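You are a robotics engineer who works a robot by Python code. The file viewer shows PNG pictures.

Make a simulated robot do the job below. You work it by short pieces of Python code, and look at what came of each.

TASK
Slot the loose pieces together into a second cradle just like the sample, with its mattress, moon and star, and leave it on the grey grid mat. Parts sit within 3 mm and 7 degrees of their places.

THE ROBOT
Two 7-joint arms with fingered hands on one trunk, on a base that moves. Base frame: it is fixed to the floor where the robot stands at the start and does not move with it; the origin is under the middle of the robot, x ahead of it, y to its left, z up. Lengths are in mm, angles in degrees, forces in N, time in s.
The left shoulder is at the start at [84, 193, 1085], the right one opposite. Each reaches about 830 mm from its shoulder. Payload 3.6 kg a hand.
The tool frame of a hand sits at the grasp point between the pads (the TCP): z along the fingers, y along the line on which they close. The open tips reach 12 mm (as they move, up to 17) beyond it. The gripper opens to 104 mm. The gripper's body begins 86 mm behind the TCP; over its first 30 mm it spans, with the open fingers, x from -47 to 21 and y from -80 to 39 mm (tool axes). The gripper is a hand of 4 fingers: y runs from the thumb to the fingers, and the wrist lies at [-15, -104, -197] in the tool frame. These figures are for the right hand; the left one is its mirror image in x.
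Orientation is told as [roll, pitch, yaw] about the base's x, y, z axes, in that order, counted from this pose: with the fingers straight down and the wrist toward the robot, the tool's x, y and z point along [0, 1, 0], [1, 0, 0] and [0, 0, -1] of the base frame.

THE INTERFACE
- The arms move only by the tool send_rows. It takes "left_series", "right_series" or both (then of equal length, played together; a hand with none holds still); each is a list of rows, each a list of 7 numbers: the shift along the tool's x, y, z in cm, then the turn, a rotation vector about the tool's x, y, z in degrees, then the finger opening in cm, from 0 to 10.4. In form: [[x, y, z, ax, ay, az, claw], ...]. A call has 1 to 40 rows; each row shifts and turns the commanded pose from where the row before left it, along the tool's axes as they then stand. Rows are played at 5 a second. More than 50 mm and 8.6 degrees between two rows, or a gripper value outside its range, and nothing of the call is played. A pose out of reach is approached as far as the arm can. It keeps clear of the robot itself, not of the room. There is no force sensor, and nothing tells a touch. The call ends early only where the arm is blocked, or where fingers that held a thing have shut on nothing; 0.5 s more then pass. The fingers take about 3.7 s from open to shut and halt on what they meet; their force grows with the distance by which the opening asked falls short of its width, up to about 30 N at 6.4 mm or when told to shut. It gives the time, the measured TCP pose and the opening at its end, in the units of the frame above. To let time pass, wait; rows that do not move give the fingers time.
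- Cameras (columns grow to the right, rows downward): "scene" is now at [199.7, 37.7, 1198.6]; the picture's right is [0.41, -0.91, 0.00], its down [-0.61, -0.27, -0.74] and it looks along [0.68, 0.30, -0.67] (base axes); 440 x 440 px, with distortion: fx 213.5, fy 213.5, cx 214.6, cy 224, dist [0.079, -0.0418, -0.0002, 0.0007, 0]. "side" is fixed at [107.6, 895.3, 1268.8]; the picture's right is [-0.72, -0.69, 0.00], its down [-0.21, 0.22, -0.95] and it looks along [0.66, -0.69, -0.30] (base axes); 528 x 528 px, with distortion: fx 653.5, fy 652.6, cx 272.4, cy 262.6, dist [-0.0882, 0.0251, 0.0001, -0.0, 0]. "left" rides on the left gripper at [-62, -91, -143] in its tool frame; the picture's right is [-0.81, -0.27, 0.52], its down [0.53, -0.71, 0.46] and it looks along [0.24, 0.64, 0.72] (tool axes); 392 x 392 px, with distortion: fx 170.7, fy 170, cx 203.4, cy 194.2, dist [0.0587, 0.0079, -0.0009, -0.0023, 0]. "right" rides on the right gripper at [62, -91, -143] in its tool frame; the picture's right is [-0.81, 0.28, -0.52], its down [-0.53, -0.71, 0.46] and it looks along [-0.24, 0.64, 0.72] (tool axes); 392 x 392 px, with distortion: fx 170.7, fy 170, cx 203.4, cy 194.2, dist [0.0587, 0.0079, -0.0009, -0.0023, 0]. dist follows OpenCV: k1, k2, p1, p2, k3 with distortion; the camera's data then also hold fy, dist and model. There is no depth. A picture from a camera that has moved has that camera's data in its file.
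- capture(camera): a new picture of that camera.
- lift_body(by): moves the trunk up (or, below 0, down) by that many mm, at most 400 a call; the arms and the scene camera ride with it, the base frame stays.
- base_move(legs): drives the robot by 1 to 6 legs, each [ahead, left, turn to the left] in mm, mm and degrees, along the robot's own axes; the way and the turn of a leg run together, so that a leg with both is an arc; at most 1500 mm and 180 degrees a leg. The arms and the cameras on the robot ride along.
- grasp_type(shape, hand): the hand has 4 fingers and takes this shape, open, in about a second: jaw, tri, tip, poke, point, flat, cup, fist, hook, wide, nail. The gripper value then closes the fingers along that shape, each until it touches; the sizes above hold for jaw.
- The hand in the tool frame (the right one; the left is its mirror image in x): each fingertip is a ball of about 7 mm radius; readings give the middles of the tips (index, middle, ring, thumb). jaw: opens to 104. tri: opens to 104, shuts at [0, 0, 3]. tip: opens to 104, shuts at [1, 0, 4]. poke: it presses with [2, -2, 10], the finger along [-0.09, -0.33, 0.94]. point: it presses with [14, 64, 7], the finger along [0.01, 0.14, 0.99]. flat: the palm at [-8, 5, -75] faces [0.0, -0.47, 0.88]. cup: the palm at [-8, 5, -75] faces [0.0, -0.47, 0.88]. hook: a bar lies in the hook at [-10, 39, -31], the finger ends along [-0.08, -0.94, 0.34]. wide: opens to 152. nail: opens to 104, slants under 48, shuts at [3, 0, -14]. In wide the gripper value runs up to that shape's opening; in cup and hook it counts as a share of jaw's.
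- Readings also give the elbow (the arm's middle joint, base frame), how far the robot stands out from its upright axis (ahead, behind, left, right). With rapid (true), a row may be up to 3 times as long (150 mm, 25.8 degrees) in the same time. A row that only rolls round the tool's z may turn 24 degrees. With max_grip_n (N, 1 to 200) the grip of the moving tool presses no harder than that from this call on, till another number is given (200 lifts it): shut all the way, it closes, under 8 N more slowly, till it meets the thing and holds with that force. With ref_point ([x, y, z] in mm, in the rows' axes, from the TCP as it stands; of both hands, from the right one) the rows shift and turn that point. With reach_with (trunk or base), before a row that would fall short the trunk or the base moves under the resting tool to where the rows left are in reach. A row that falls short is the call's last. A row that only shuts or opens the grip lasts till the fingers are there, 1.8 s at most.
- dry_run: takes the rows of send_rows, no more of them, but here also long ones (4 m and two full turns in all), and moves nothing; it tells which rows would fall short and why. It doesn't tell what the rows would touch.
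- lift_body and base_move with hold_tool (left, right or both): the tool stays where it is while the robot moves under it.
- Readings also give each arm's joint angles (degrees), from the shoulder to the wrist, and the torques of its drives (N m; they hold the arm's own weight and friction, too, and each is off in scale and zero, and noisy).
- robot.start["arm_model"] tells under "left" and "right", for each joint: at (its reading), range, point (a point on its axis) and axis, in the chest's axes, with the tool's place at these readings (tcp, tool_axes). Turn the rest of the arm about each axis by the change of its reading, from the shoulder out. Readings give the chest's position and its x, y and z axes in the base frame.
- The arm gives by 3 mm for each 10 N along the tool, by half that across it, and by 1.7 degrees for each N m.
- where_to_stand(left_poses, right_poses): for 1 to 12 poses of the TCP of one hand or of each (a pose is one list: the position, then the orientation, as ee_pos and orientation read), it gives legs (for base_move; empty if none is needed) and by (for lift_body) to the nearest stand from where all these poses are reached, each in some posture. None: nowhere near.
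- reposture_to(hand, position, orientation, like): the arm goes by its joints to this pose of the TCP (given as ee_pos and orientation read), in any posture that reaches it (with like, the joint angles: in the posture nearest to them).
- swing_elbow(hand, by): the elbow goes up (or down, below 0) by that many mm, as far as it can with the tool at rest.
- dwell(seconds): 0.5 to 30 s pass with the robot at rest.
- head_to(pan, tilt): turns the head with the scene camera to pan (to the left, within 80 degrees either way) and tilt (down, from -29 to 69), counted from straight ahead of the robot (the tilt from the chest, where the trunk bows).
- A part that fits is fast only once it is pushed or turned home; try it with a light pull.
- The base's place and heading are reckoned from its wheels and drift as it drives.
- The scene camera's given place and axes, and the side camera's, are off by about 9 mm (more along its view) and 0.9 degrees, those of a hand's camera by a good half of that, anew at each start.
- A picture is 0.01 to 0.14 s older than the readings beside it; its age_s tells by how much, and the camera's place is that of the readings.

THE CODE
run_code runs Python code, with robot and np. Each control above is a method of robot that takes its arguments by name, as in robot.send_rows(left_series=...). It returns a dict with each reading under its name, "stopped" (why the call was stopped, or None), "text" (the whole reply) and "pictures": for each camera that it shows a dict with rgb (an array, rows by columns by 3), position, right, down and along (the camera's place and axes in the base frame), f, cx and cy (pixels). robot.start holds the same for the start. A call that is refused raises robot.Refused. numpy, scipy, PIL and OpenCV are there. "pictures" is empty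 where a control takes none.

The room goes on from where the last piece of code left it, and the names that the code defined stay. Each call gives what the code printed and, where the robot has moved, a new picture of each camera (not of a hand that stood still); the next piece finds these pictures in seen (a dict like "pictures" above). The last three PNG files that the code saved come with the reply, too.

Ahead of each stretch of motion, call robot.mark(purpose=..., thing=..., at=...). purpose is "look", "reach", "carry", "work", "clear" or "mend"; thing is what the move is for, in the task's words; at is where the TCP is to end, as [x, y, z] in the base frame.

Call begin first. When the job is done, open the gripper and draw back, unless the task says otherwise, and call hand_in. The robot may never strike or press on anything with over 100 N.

Request:
begin()

```text
The code runs in /workdir/runs/start0.
time: 0.0
left_ee_pos: [451.6, 367.4, 1096.7]
left_orientation: [0.0, 0.0, 0.0]
left_grip_width: 103.7
left_shape: jaw
left_fingertips: [[-6.4, 57.5, 2.6], [11.4, 59.1, 3.5], [27.7, 59.6, 0.4], [0.3, -59.4, 2.5]]
left_joint angles: [99.1, 68.2, -13.3, 111.6, 77.5, -112.2, 27.1]
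left_joint torques: [10.1, 3.37, 5.52, 0.89, -0.41, 0.55, 0.1]
left_elbow: [207.2, 480.0, 1060.8]
right_ee_pos: [419.7, -7.7, 1155.7]
right_orientation: [0.1, 0.0, -0.1]
right_grip_width: 103.6
right_shape: jaw
right_fingertips: [[6.2, 57.9, 2.7], [-11.7, 59.4, 4.4], [-27.7, 58.5, -0.1], [-0.1, -59.1, 2.0]]
right_joint angles: [149.1, 21.1, -62.8, 109.8, -92.6, 115.2, -94.4]
right_joint torques: [13.35, 1.3, 6.57, -3.31, -0.71, -0.15, 0.12]
right_elbow: [350.2, -280.4, 1228.7]
trunk travel left (down, up): [-315.0, 221.0]
robot x, y, heading: [0.1, -0.7, -0.1]
stands out: [527.0, 281.0, 554.0, 348.0]
chest position: [68.4, -0.2, 1095.9]
chest axes: [[0.8341, 0.0, -0.5517], [0.0, 1.0, 0.0], [0.5517, 0.0, 0.8341]]
head pan, tilt: [23.9, 42.2]
at 0 s; pictures: scene, right, left, side
```

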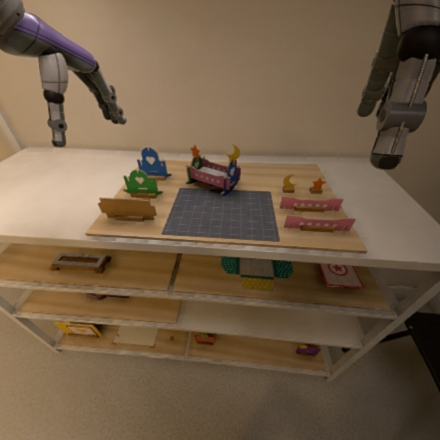

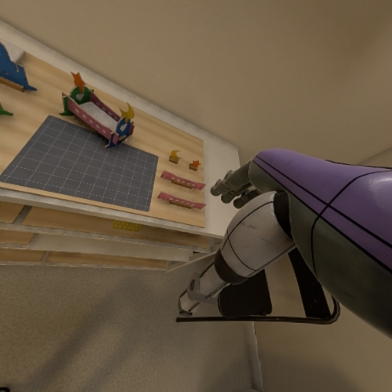

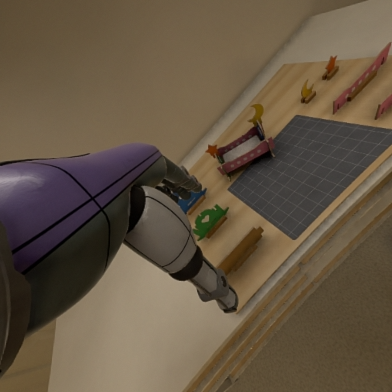

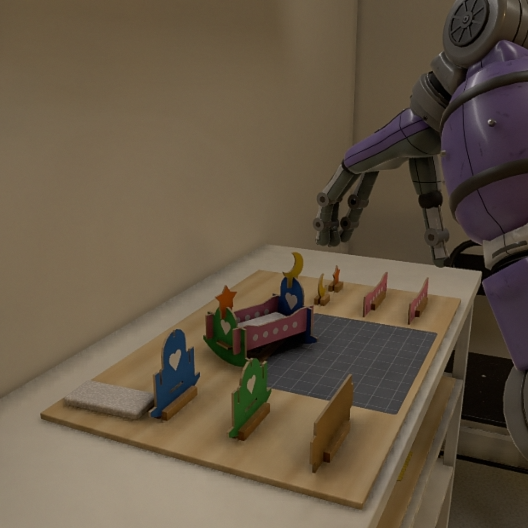

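```python
import cv2, json
from PIL import Image
S=robot.start
print(S.keys())
for k,p in S['pictures'].items():
    print(k,{a:b for a,b in p.items() if a!='rgb'})
def crop(p,box,sc,name):
    im=p['rgb'] if isinstance(p,dict) else p
    x0,y0,x1,y1=box
    c=cv2.resize(np.ascontiguousarray(im[y0:y1,x0:x1]),None,fx=sc,fy=sc,interpolation=cv2.INTER_CUBIC)
    Image.fromarray(c).save(name)
crop(S['pictures']['side'],(180,230,360,390),6,'a.png')
crop(S['pictures']['scene'],(80,130,370,260),4,'b.png')
crop(S['pictures']['side'],(40,300,380,500),3,'c.png')
print(S['arm_model'])
```

```text
dict_keys(['stopped', 'text', 'time', 'left_ee_pos', 'left_orientation', 'left_grip_width', 'left_shape', 'left_fingertips', 'left_joint angles', 'left_joint torques', 'left_elbow', 'right_ee_pos', 'right_orientation', 'right_grip_width', 'right_shape', 'right_fingertips', 'right_joint angles', 'right_joint torques', 'right_elbow', 'trunk travel left (down, up)', 'robot x, y, heading', 'stands out', 'chest position', 'chest axes', 'head pan, tilt', 'pictures', 'arm_model'])
scene {'position': array([ 199.7,   37.7, 1198.6]), 'right': array([ 0.4053, -0.9142,  0.    ]), 'down': array([-0.6144, -0.2724, -0.7404]), 'along': array([ 0.6769,  0.3001, -0.6721]), 'f': 213.5, 'cx': 214.6, 'cy': 224.0, 'fy': 213.5, 'dist': array([ 0.079 , -0.0418, -0.0002,  0.0007,  0.    ]), 'model': 'radial', 'age_s': 0.041}
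right {'position': array([ 329.2,   53.7, 1299.3]), 'right': array([ 0.2751, -0.8099,  0.5181]), 'down': array([-0.7129, -0.5333, -0.4553]), 'along': array([ 0.645 , -0.2441, -0.7242]), 'f': 170.7, 'cx': 203.4, 'cy': 194.2, 'fy': 170.0, 'dist': array([ 0.0587,  0.0079, -0.0009, -0.0023,  0.    ]), 'model': 'radial', 'age_s': 0.045}
left {'position': array([ 361.7,  305.3, 1240.9]), 'right': array([-0.2752, -0.8109, -0.5165]), 'down': array([-0.7139,  0.5322, -0.4551]), 'along': array([ 0.6439,  0.2435, -0.7254]), 'f': 170.7, 'cx': 203.4, 'cy': 194.2, 'fy': 170.0, 'dist': array([ 0.0587,  0.0079, -0.0009, -0.0023,  0.    ]), 'model': 'radial', 'age_s': 0.033}
side {'position': array([ 107.6,  895.3, 1268.8]), 'right': array([-0.7247, -0.6891,  0.    ]), 'down': array([-0.2085,  0.2193, -0.9531]), 'along': array([ 0.6568, -0.6907, -0.3026]), 'f': 653.5, 'cx': 272.4, 'cy': 262.6, 'fy': 652.6, 'dist': array([-0.0882,  0.0251,  0.0001, -0.    ,  0.    ]), 'model': 'radial', 'age_s': 0.08}
{'left': {'at': [99.08, 68.25, -13.32, 111.65, 77.5, -112.24, 27.14], 'range': [[-66.0, 170.0], [-23.0, 147.0], [-147.0, 147.0], [2.0, 144.0], [-164.0, 164.0], [-115.0, 115.0], [-172.0, 172.0]], 'point': [[20.0, 124.6, 0.0], [20.0, 192.6, 0.0], [54.2, 279.5, 5.5], [135.9, 479.9, 47.2], [138.9, 465.3, 142.7], [123.0, 382.6, 319.6], [174.8, 382.6, 301.2]], 'axis': [[0.0, -1.0, 0.0], [-0.1577, 0.0, 0.9875], [-0.3659, -0.9288, -0.0585], [0.9288, -0.3606, -0.0849], [0.0813, 0.422, -0.9029], [-0.1519, -0.8901, -0.4297], [-0.9425, -0.0004, 0.3341]], 'slides': [False, False, False, False, False, False, False], 'tcp': [318.9, 367.7, 212.7], 'tool_axes': [[-0.0005, 1.0, -0.0002], [0.8341, 0.0006, 0.5517], [0.5517, 0.0001, -0.8341]]}, 'right': {'at': [149.13, 21.14, -62.75, 109.84, -92.64, 115.16, -94.44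], 'range': [[-66.0, 170.0], [-23.0, 147.0], [-147.0, 147.0], [2.0, 144.0], [-164.0, 164.0], [-115.0, 115.0], [-172.0, 172.0]], 'point': [[20.0, -124.6, 0.0], [20.0, -192.6, 0.0], [64.8, -226.4, 74.9], [162.6, -280.9, 264.7], [138.7, -199.5, 310.8], [64.8, -22.7, 351.6], [116.7, -22.7, 333.2]], 'axis': [[0.0, -1.0, 0.0], [0.8584, 0.0, -0.513], [0.4785, -0.3606, 0.8006], [-0.8478, -0.427, 0.3144], [-0.3774, 0.9024, 0.208], [-0.3331, 0.0773, -0.9397], [0.9425, 0.0, -0.3341]], 'slides': [False, False, False, False, False, False, False], 'tcp': [260.7, -7.7, 244.7], 'tool_axes': [[-0.0001, 1.0, -0.0001], [0.8341, 0.0001, 0.5516], [0.5516, -0.0001, -0.8341]]}}
at 0 s; pictures: a.png, b.png, c.png
```

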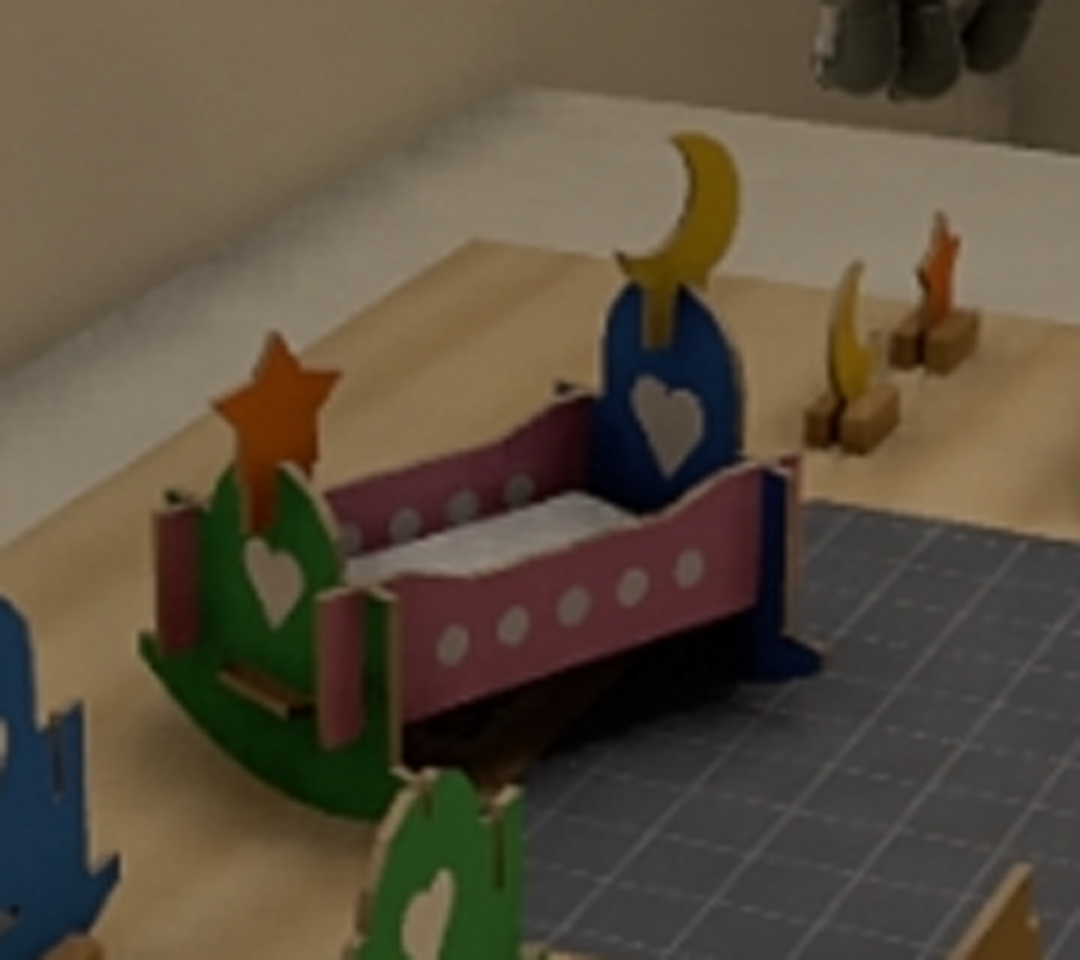

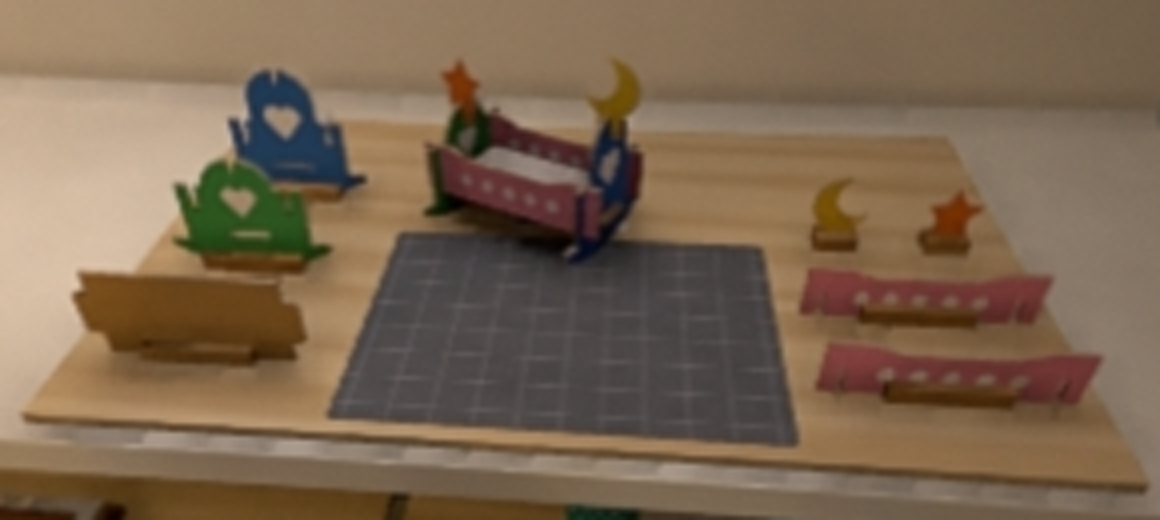

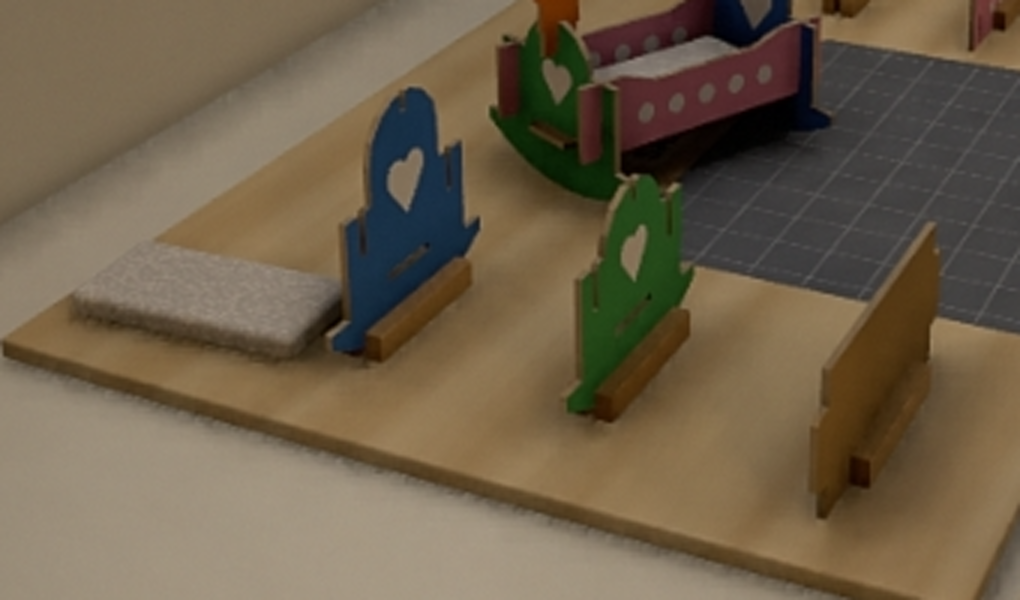

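```python
P0=S['pictures']
def Kof(p): return np.array([[p['f'],0,p['cx']],[0,p['fy'],p['cy']],[0,0,1.]])
def Rof(p): return np.array([p['right'],p['down'],p['along']],float)
def ray(p,uv):
    uv=np.array(uv,float).reshape(-1,1,2)
    n=cv2.undistortPointsIter(uv,Kof(p),np.array(p['dist'],float),None,None,(3,100,1e-9)).reshape(-1,2)
    d=np.c_[n,np.ones(len(n))]@Rof(p)
    return d/np.linalg.norm(d,axis=1)[:,None]
def proj(p,X):
    X=np.array(X,float).reshape(-1,3)
    c=(X-p['position'])@Rof(p).T
    x=c[:,0]/c[:,2];y=c[:,1]/c[:,2];r2=x*x+y*y
    k1,k2,p1,p2,k3=p['dist']
    g=1+k1*r2+k2*r2*r2+k3*r2**3
    xd=x*g+2*p1*x*y+p2*(r2+2*x*x); yd=y*g+p1*(r2+2*y*y)+2*p2*x*y
    return np.c_[p['f']*xd+p['cx'],p['fy']*yd+p['cy']]
def tri(obs):
    A=np.zeros((3,3));b=np.zeros(3)
    for p,uv in obs:
        d=ray(p,uv)[0];M=np.eye(3)-np.outer(d,d);A+=M;b+=M@p['position']
    X=np.linalg.solve(A,b)
    return X,[np.round(proj(p,X)[0]-uv,1) for p,uv in obs]
def onz(p,uv,z):
    d=ray(p,uv);t=(z-p['position'][2])/d[:,2]
    return p['position']+d*t[:,None]
np.set_printoptions(precision=2,suppress=True,linewidth=160)
c=robot.capture(camera='side'); print(c.keys(), c['pictures'].keys())
c2=robot.capture(camera='side')
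print(np.std(c['pictures']['side']['rgb'].astype(float)-c2['pictures']['side']['rgb']), c['time'] if 'time' in c else None)
crop(P0['right'],(0,40,230,240),5,'a.png')
crop(P0['left'],(170,30,392,290),4,'b.png')
crop(P0['side'],(280,240,470,430),5,'c.png')
```

```text
dict_keys(['stopped', 'text', 'taken', 'pictures']) dict_keys(['side'])
1.0784034178193405 None
at 0 s; pictures: a.png, b.png, c.png
```

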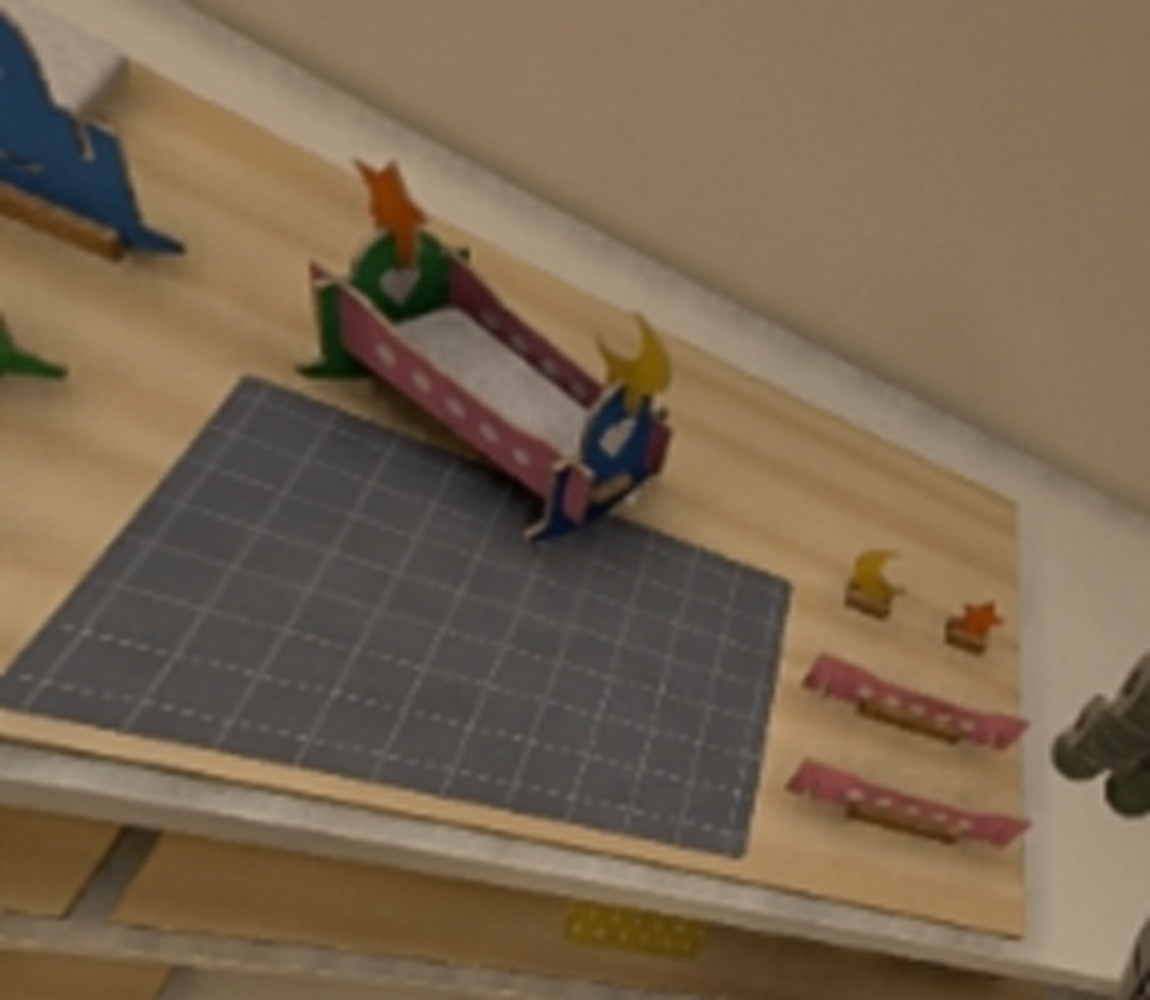

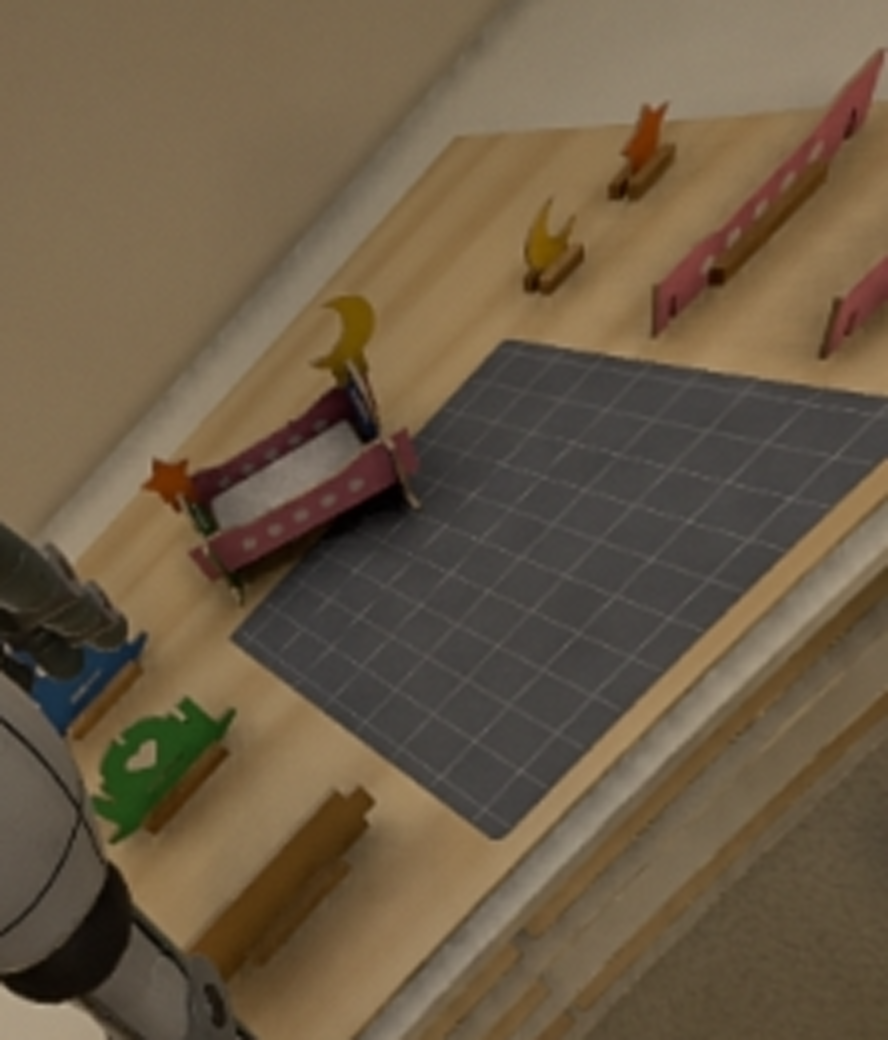

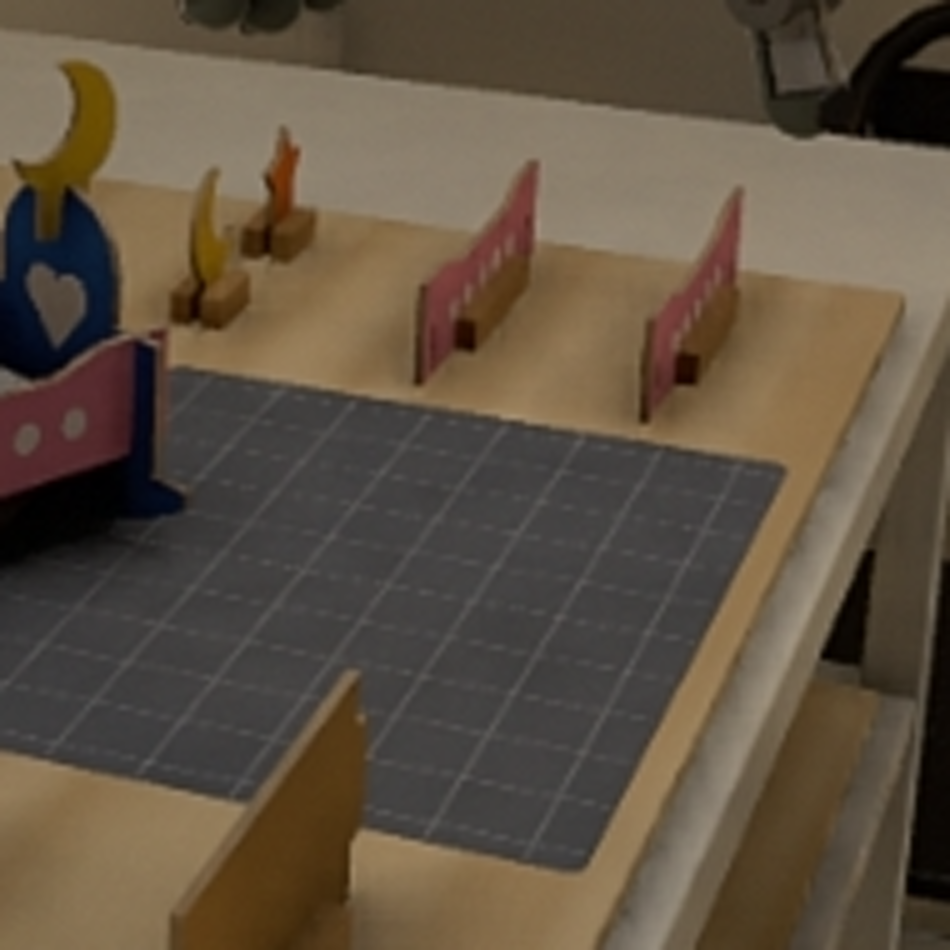

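```python
sc,rt,lf,sd=P0['scene'],P0['right'],P0['left'],P0['side']
print('BL',tri([(sc,(179.6,187.9)),(rt,(48.6,114.4)),(lf,(227.4,188.9))]))
print('BR',tri([(sc,(270.4,191.6)),(rt,(158.2,156)),(lf,(296.1,114.4))]))
print('FR',tri([(sc,(279.1,240.9)),(rt,(148.6,211.4)),(sd,(437,332.6))]))
print('FL',tri([(sc,(161.6,233.6)),(lf,(294.1,239.6)),(sd,(396.4,414))]))
def avg(cam,n=8):
    ims=[robot.capture(camera=cam)['pictures'][cam] for i in range(n)]
    p=dict(ims[-1]); p['rgb']=np.mean([i['rgb'].astype(np.float32) for i in ims],0); p['cam']=cam
    return p
A0={k:avg(k) for k in P0}
for k in A0: print(k,A0[k]['position'],A0[k]['along'])
def view(p,box,sc,name,gain=1.0,gamma=1.0,step=10,pts=None,lines=None,ret=False):
    im=p['rgb'] if isinstance(p,dict) else p
    H,W=im.shape[:2]
    x0,y0,x1,y1=[int(round(b)) for b in box]; x0=max(x0,0);y0=max(y0,0);x1=min(x1,W);y1=min(y1,H)
    c=cv2.resize(np.ascontiguousarray(im[y0:y1,x0:x1]).astype(np.float32),None,fx=sc,fy=sc,interpolation=cv2.INTER_CUBIC)
    c=(np.clip(c*gain/255,0,1)**gamma*255).astype(np.uint8)
    T=lambda q:((np.array(q,float)-[x0,y0]+0.5)*sc-0.5)
    if step:
        for x in range((x0//step+1)*step,x1,step):
            u=int(round(T((x,0))[0])); cv2.line(c,(u,0),(u,8),(255,255,0),1); cv2.putText(c,str(x),(u-12,20),0,0.4,(255,255,0),1)
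        for y in range((y0//step+1)*step,y1,step):
            v=int(round(T((0,y))[1])); cv2.line(c,(0,v),(8,v),(255,255,0),1); cv2.putText(c,str(y),(10,v+4),0,0.4,(255,255,0),1)
    if pts is not None:
        for q in np.array(pts).reshape(-1,2):
            u=T(q); cv2.circle(c,(int(u[0]*16),int(u[1]*16)),40,(0,255,255),1,cv2.LINE_AA,4)
    if lines is not None:
        for L in lines:
            col=(0,255,255)
            if isinstance(L,tuple): L,col=L
            cv2.polylines(c,[np.round(T(L)*16).astype(np.int32)],False,col,1,cv2.LINE_AA,4)
    if ret: return c
    Image.fromarray(c).save(name)
view(A0['side'],(140,320,220,430),10,'a.png',1.5,0.8)
view(A0['side'],(215,345,285,450),10,'b.png',1.5,0.8)
view(A0['side'],(195,245,325,375),8,'c.png',1.6,0.7)
```

```text
BL (array([670.29, 364.95, 845.96]), [array([-0.6, -2.3]), array([3.6, 2.2]), array([0.2, 2.3])])
BR (array([757.11, 102.08, 852.1 ]), [array([ 1.3, -3. ]), array([0.3, 1.1]), array([-0.4,  3.2])])
FR (array([562.49,  37.46, 852.07]), [array([ 1.7, -1.7]), array([-0.8, -0.7]), array([2.2, 2.8])])
FL (array([471.63, 290.85, 854.53]), [array([ 0.1, -1.4]), array([-0.3, -0.8]), array([2.6, 2.9])])
scene [ 199.7   37.7 1198.6] [ 0.68  0.3  -0.67]
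right [ 329.2   53.7 1299.3] [ 0.65 -0.24 -0.72]
left [ 361.7  305.3 1240.9] [ 0.64  0.24 -0.73]
side [ 107.6  895.3 1268.8] [ 0.66 -0.69 -0.3 ]
at 0 s; pictures: a.png, b.png, c.png
```

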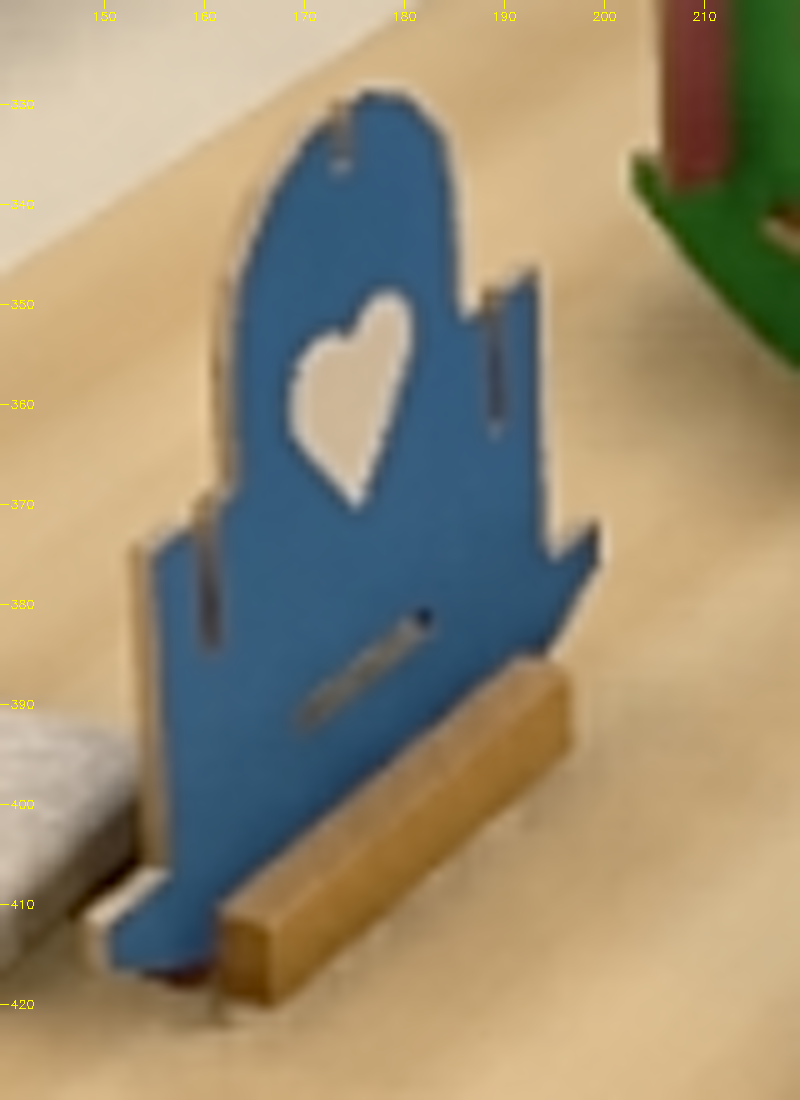

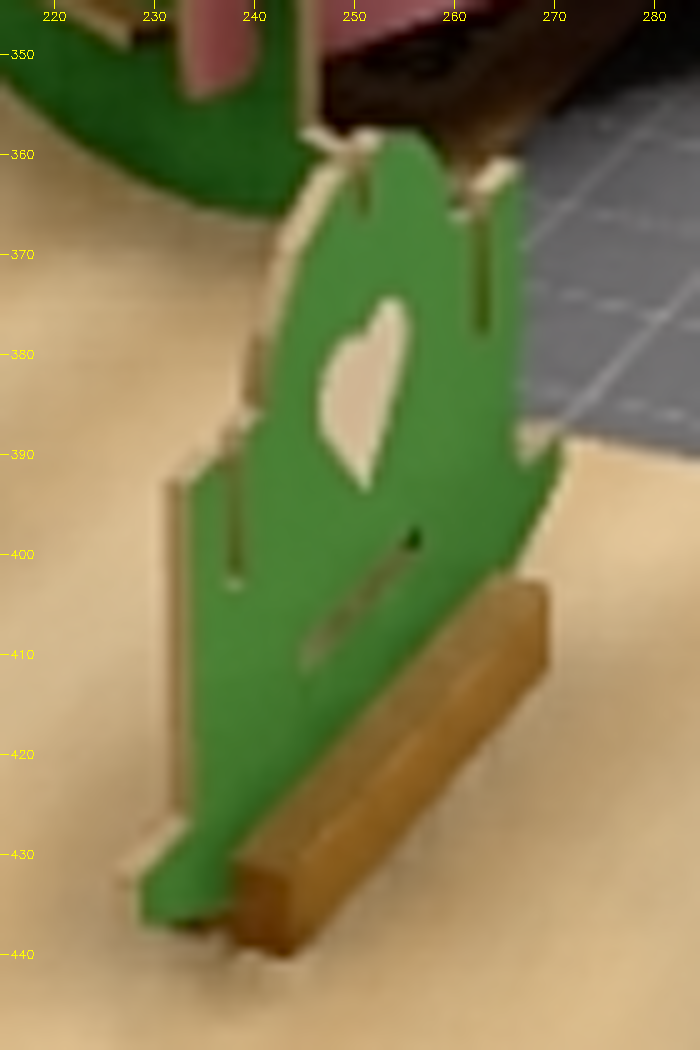

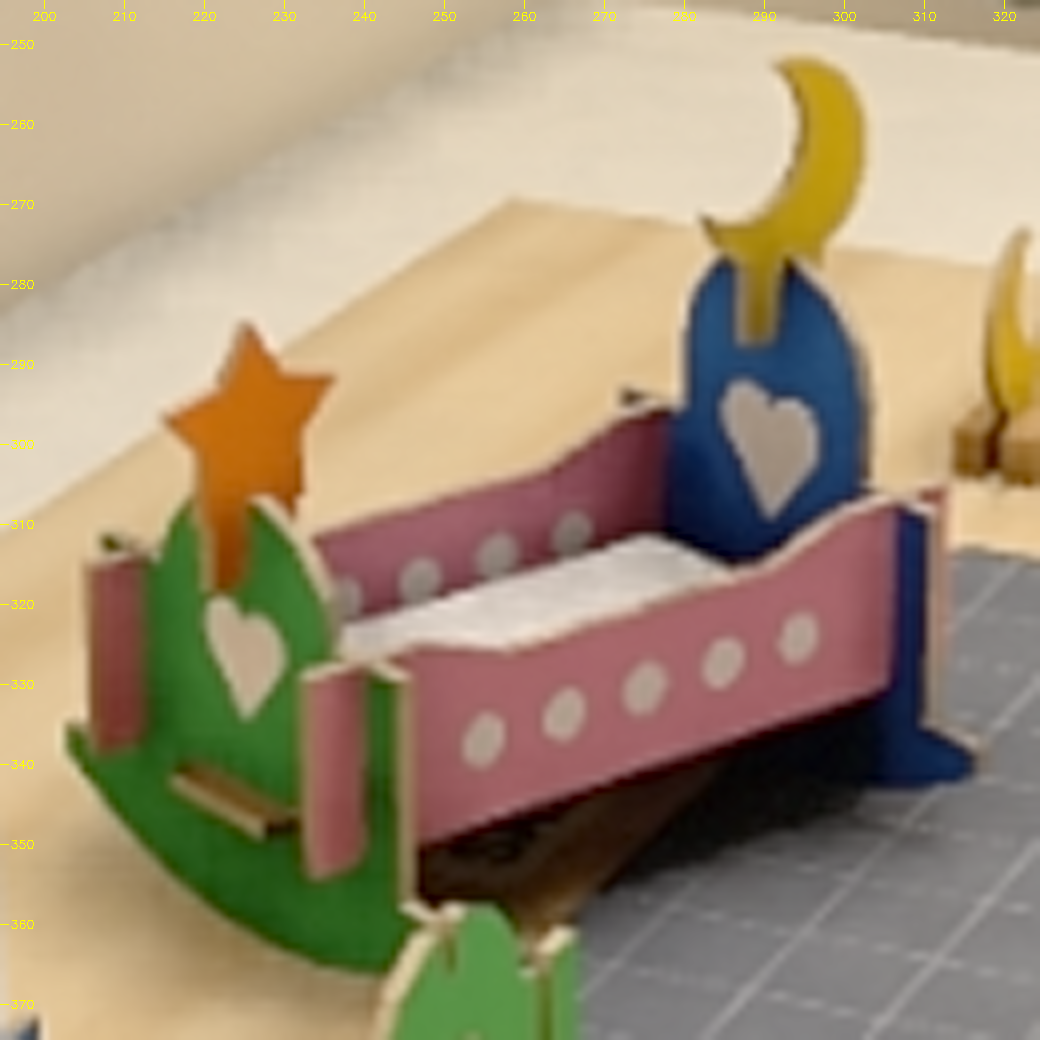

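```python
import time,os,scipy
print(os.cpu_count(), scipy.__version__, cv2.__version__)
from scipy.spatial.transform import Rotation as Rot
from scipy.optimize import least_squares
from scipy.ndimage import map_coordinates, gaussian_filter
def Rz(a): return Rot.from_euler('z',a,degrees=True).as_matrix()
def Rx(a): return Rot.from_euler('x',a,degrees=True).as_matrix()
def Ry(a): return Rot.from_euler('y',a,degrees=True).as_matrix()
def TT(R=np.eye(3),t=(0,0,0)):
    T=np.eye(4);T[:3,:3]=R;T[:3,3]=t;return T
def ap(T,X): return np.array(X,float)@T[:3,:3].T+T[:3,3]
inv=np.linalg.inv
def rect(p,T,xr,yr,s,gain=1.4,gamma=0.8,grid=0):
    xs=np.arange(xr[0],xr[1],1/s);ys=np.arange(yr[1],yr[0],-1/s)
    X,Y=np.meshgrid(xs,ys)
    uv=proj(p,ap(T,np.c_[X.ravel(),Y.ravel(),0*X.ravel()])).reshape(X.shape+(2,)).astype(np.float32)
    c=cv2.remap(p['rgb'].astype(np.float32),uv[...,0],uv[...,1],cv2.INTER_CUBIC)
    c=(np.clip(c*gain/255,0,1)**gamma*255).astype(np.uint8)
    if grid:
        for x in range(int(np.ceil(xr[0]/grid))*grid,int(xr[1]),grid):
            u=int((x-xr[0])*s);cv2.putText(c,str(x),(u-10,12),0,0.35,(255,255,0),1)
            for y in range(int(np.ceil(yr[0]/grid))*grid,int(yr[1]),grid):
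                v=int((yr[1]-y)*s);cv2.circle(c,(u,v),1,(255,0,0),-1)
                if x==int(np.ceil(xr[0]/grid))*grid: cv2.putText(c,str(y),(2,v+4),0,0.35,(255,255,0),1)
    return c
Tm=TT(Rz(19-90),(615,199,852))
ims=[rect(A0[k],Tm,(-340,340),(-160,300),1.2,grid=50) for k in A0]
Image.fromarray(np.vstack([np.hstack(ims[:2]),np.hstack(ims[2:])])).save('a.png')
```

```text
2 1.16.1 4.12.0
at 0 s; pictures: a.png
```

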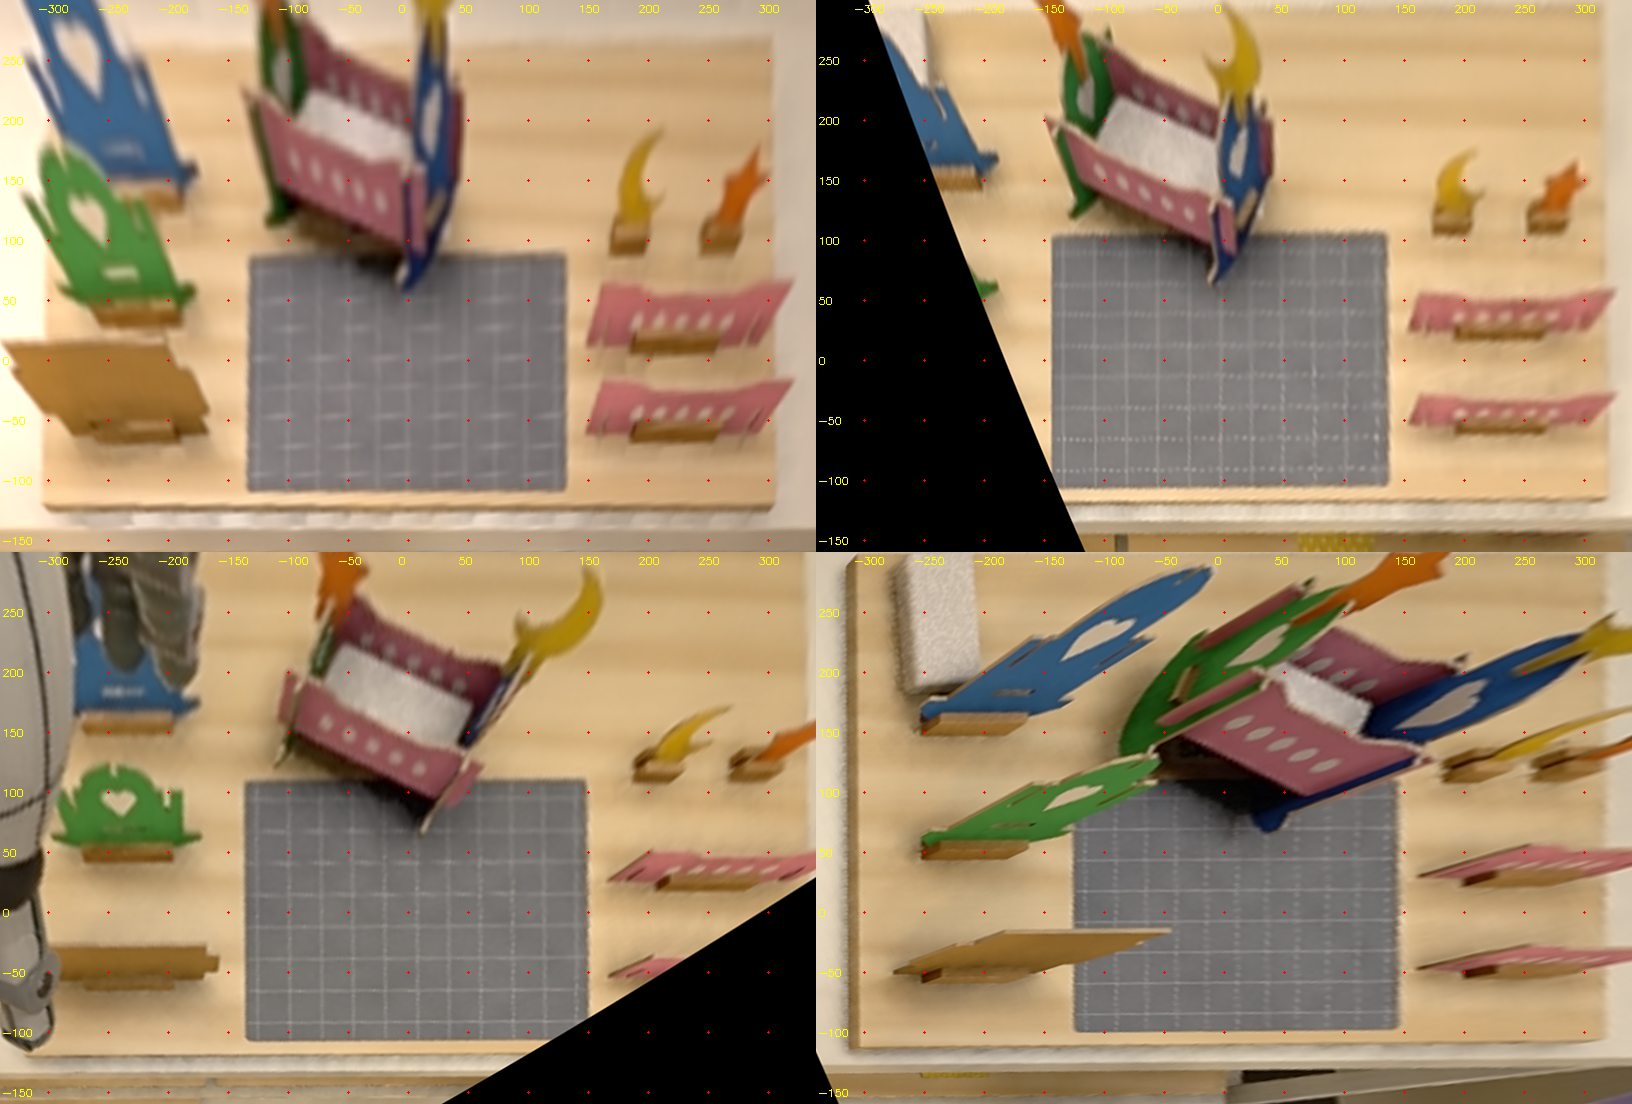

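```python
# W frame: origin mat centre (top), x away from robot, y to left
def Tcam(p): 
    R=Rof(p).T; U,_,Vt=np.linalg.svd(R); return TT(U@Vt,p['position'])
def withT(p,T):
    q=dict(p);q['position']=T[:3,3].copy();q['right'],q['down'],q['along']=T[:3,0].copy(),T[:3,1].copy(),T[:3,2].copy();return q
def D6(x): return TT(Rot.from_rotvec(np.radians(x[3:6])).as_matrix(),x[:3])
def L6(T): return np.r_[T[:3,3],np.degrees(Rot.from_matrix(T[:3,:3]).as_rotvec())]
def samp(im,uv):
    uv=np.asarray(uv,np.float32);sh=uv.shape[:-1]
    u=uv.reshape(-1,sh[-1],2)
    return cv2.remap(im,u[...,0].copy(),u[...,1].copy(),cv2.INTER_CUBIC,borderMode=cv2.BORDER_REPLICATE).reshape(sh+(3,))
PITCH=25.0
def gridsegs(pitch):
    xs=(np.arange(8)-3.5)*pitch;ys=(np.arange(11)-5)*pitch;L=[]
    for x in xs:
        for j in range(10): L.append([(x,ys[j]+3,0),(x,ys[j+1]-3,0)])
    for y in ys:
        for j in range(7): L.append([(xs[j]+3,y,0),(xs[j+1]-3,y,0)])
    return np.array(L,float)
def meas_grid(p,w=2.5):
    G=gridsegs(PITCH);im=p['rgb'].astype(np.float32);H,Wd=im.shape[:2];out=[]
    s=np.linspace(0,1,21)[:,None];off=np.arange(-w-1.5,w+1.51,0.1)
    for i,(a,b) in enumerate(G):
        X=a+(b-a)*s
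        c=(X-p['position'])@Rof(p).T
        if c[:,2].min()<30 or np.max(np.hypot(c[:,0],c[:,1])/c[:,2])>1.7: continue
        uv=proj(p,X)
        if uv.min()<4 or uv.max()>H-5: continue
        t=uv[-1]-uv[0];ln=np.linalg.norm(t);t/=ln;n=np.array([-t[1],t[0]])
        # step across the line within the plane
        e=np.cross([0,0,1],(b-a)/np.linalg.norm(b-a)); du=proj(p,X[10]+e)[0]-uv[10]; k=du@n
        if abs(k)*PITCH<3.5: continue
        pr=samp(im,uv[:,None,:]+off[None,:,None]*du/k)
        m=pr.mean(0);g=m.mean(1)
        sat=(pr.max(2)-pr.min(2))/(pr.mean(2)+1)
        lim=min(w,abs(k)*PITCH*0.45)
        if sat[:,np.abs(off)<min(2.5,abs(k)*7)].max()>0.3: continue
        r=-scipy.ndimage.gaussian_filter1d(g,7,order=2,mode='nearest')*100
        r2=np.where(np.abs(off)<=lim,r,-9);j=np.argmax(r2)
        if abs(off[j])>lim-0.15 or r[j]<0.015*g.mean() or r[j]>0.5*g.mean(): continue
        dj=0.5*(r[j-1]-r[j+1])/(r[j-1]-2*r[j]+r[j+1])
        out.append(np.r_[X[10]/PITCH,uv[10]+n*(off[j]+0.1*dj),n])
    return np.array(out)
def fit_grid(p,ws=(2.5,1.5,1.2),prior=None,verbose=True):
    T0=Tcam(p);x=np.zeros(6);q=p
    for w in ws:
        M=meas_grid(q,w)
        if len(M)<12: return None,None
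        f=lambda x:((proj(withT(p,T0@D6(x)),M[:,:3]*PITCH)-M[:,3:5])*M[:,5:7]).sum(1)
        r=least_squares(lambda x:np.r_[f(x),x*(0 if prior is None else prior)],x,loss='cauchy',f_scale=0.2);x=r.x;q=withT(p,T0@D6(x))
    if verbose: print(p.get('cam'),len(M),'med',np.median(np.abs(f(x))).round(3),'corr',x)
    return q,M
def pnp(p,X,uv,prior=0.01):
    T0=Tcam(p)
    r=least_squares(lambda x:np.r_[(proj(withT(p,T0@D6(x)),X)-uv).ravel(),x*prior*np.array([1,1,1,10,10,10])],np.zeros(6))
    return withT(p,T0@D6(r.x))
TBW=TT(Rz(19),(606,199,862))
a_,b_=101.5,134
C={'BL':(a_,b_,0),'BR':(a_,-b_,0),'FR':(-a_,-b_,0),'FL':(-a_,b_,0)}
ob={'scene':{'BL':(179.6,187.9),'BR':(270.4,191.6),'FR':(279.1,240.9),'FL':(161.6,233.6)},'right':{'BL':(48.6,114.4),'BR':(158.2,156),'FR':(148.6,211.4)},'left':{'BL':(227.4,188.9),'BR':(296.1,114.4),'FL':(294.1,239.6)},'side':{'FR':(437,332.6),'FL':(396.4,414)}}
W0={};G0={}
for k in ob:
    p=withT(A0[k],inv(TBW)@Tcam(A0[k]))
    p=pnp(p,[C[n] for n in ob[k]],np.array(list(ob[k].values())),0.03)
    W0[k],G0[k]=fit_grid(p)
    print('   TBW by it',L6(Tcam(A0[k])@inv(Tcam(W0[k]))))
view(W0['side'],(260,300,450,430),6,'a.png',1.6,0.8,pts=G0['side'][:,3:5])
view(W0['scene'],(150,180,290,250),8,'b.png',1.6,0.8,pts=G0['scene'][:,3:5])
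view(W0['right'],(0,100,170,220),6,'c.png',1.6,0.8,pts=G0['right'][:,3:5])
```

```text
scene 143 med 0.154 corr [-1.07 -2.94  1.71 -0.3   0.15  0.  ]
   TBW by it [609.77 198.7  848.02  -0.44   0.86  18.78]
right 148 med 0.084 corr [-0.79  3.01 -0.85  0.4   0.22 -0.12]
   TBW by it [601.93 196.31 870.5   -0.12   0.57  19.4 ]
left 146 med 0.058 corr [ 3.83  3.97  4.52  0.55 -0.18 -0.1 ]
   TBW by it [603.48 199.71 875.25   0.08   0.11  19.37]
side 126 med 0.037 corr [ 1.24  1.69  5.05 -0.02 -0.04 -0.35]
   TBW by it [612.37 206.62 861.16   0.45  -0.14  19.64]
at 0 s; pictures: a.png, b.png, c.png
```

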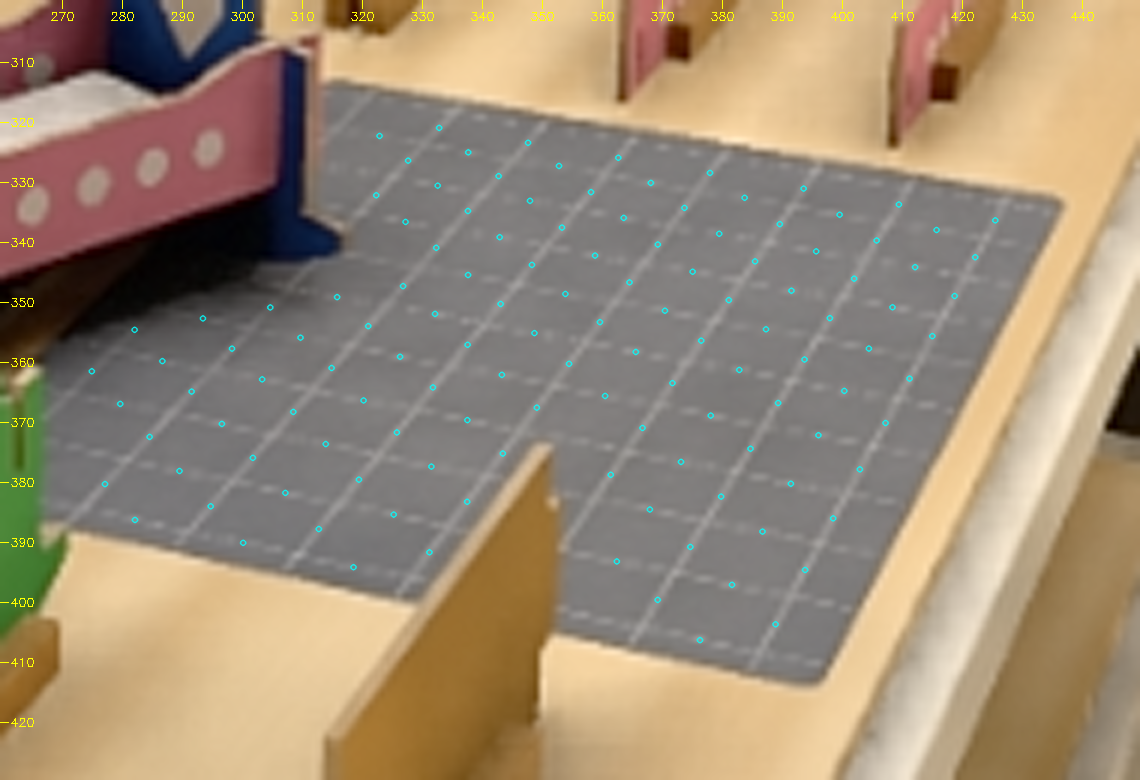

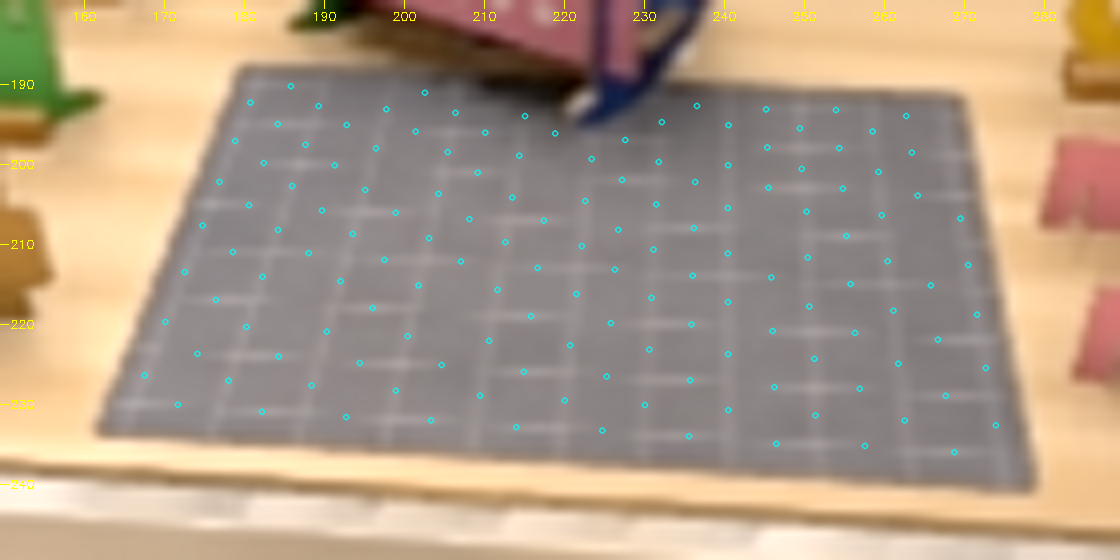

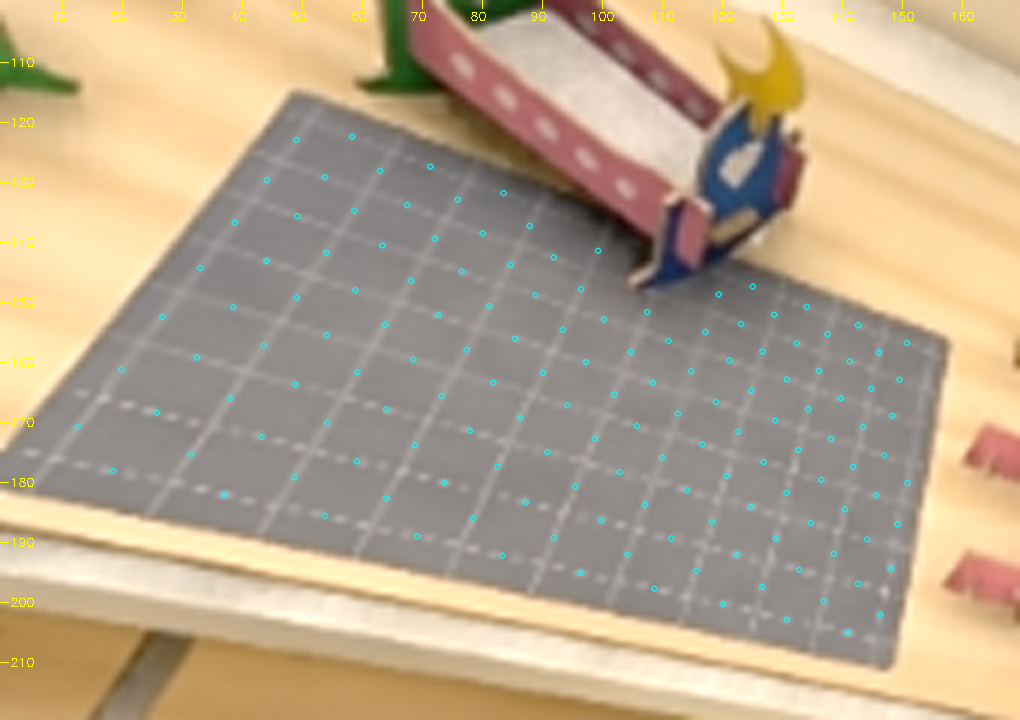

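```python
view(W0['scene'],(92,140,178,225),12,'a.png',1.4,0.8)
view(W0['left'],(175,180,270,280),10,'b.png',1.6,0.8)
view(W0['side'],(295,365,365,480),9,'c.png',1.6,0.8)
for k in W0: print(k,W0[k]['position'])
# stands' lower front corners on board (z about -1)
print(onz(W0['side'],[(166.5,420.3),(196.6,393.3),(243.3,440.2),(269.5,411.5)],-1))
```

```text
scene [-445.58  -22.2   343.43]
right [-308.94  -44.06  425.68]
left [-193.66  180.42  365.04]
side [-242.36  821.21  402.64]
[[140.43 257.66  -1.  ]
 [141.36 186.07  -1.  ]
 [ 40.15 257.54  -1.  ]
 [ 39.23 188.44  -1.  ]]
at 0 s; pictures: a.png, b.png, c.png
```

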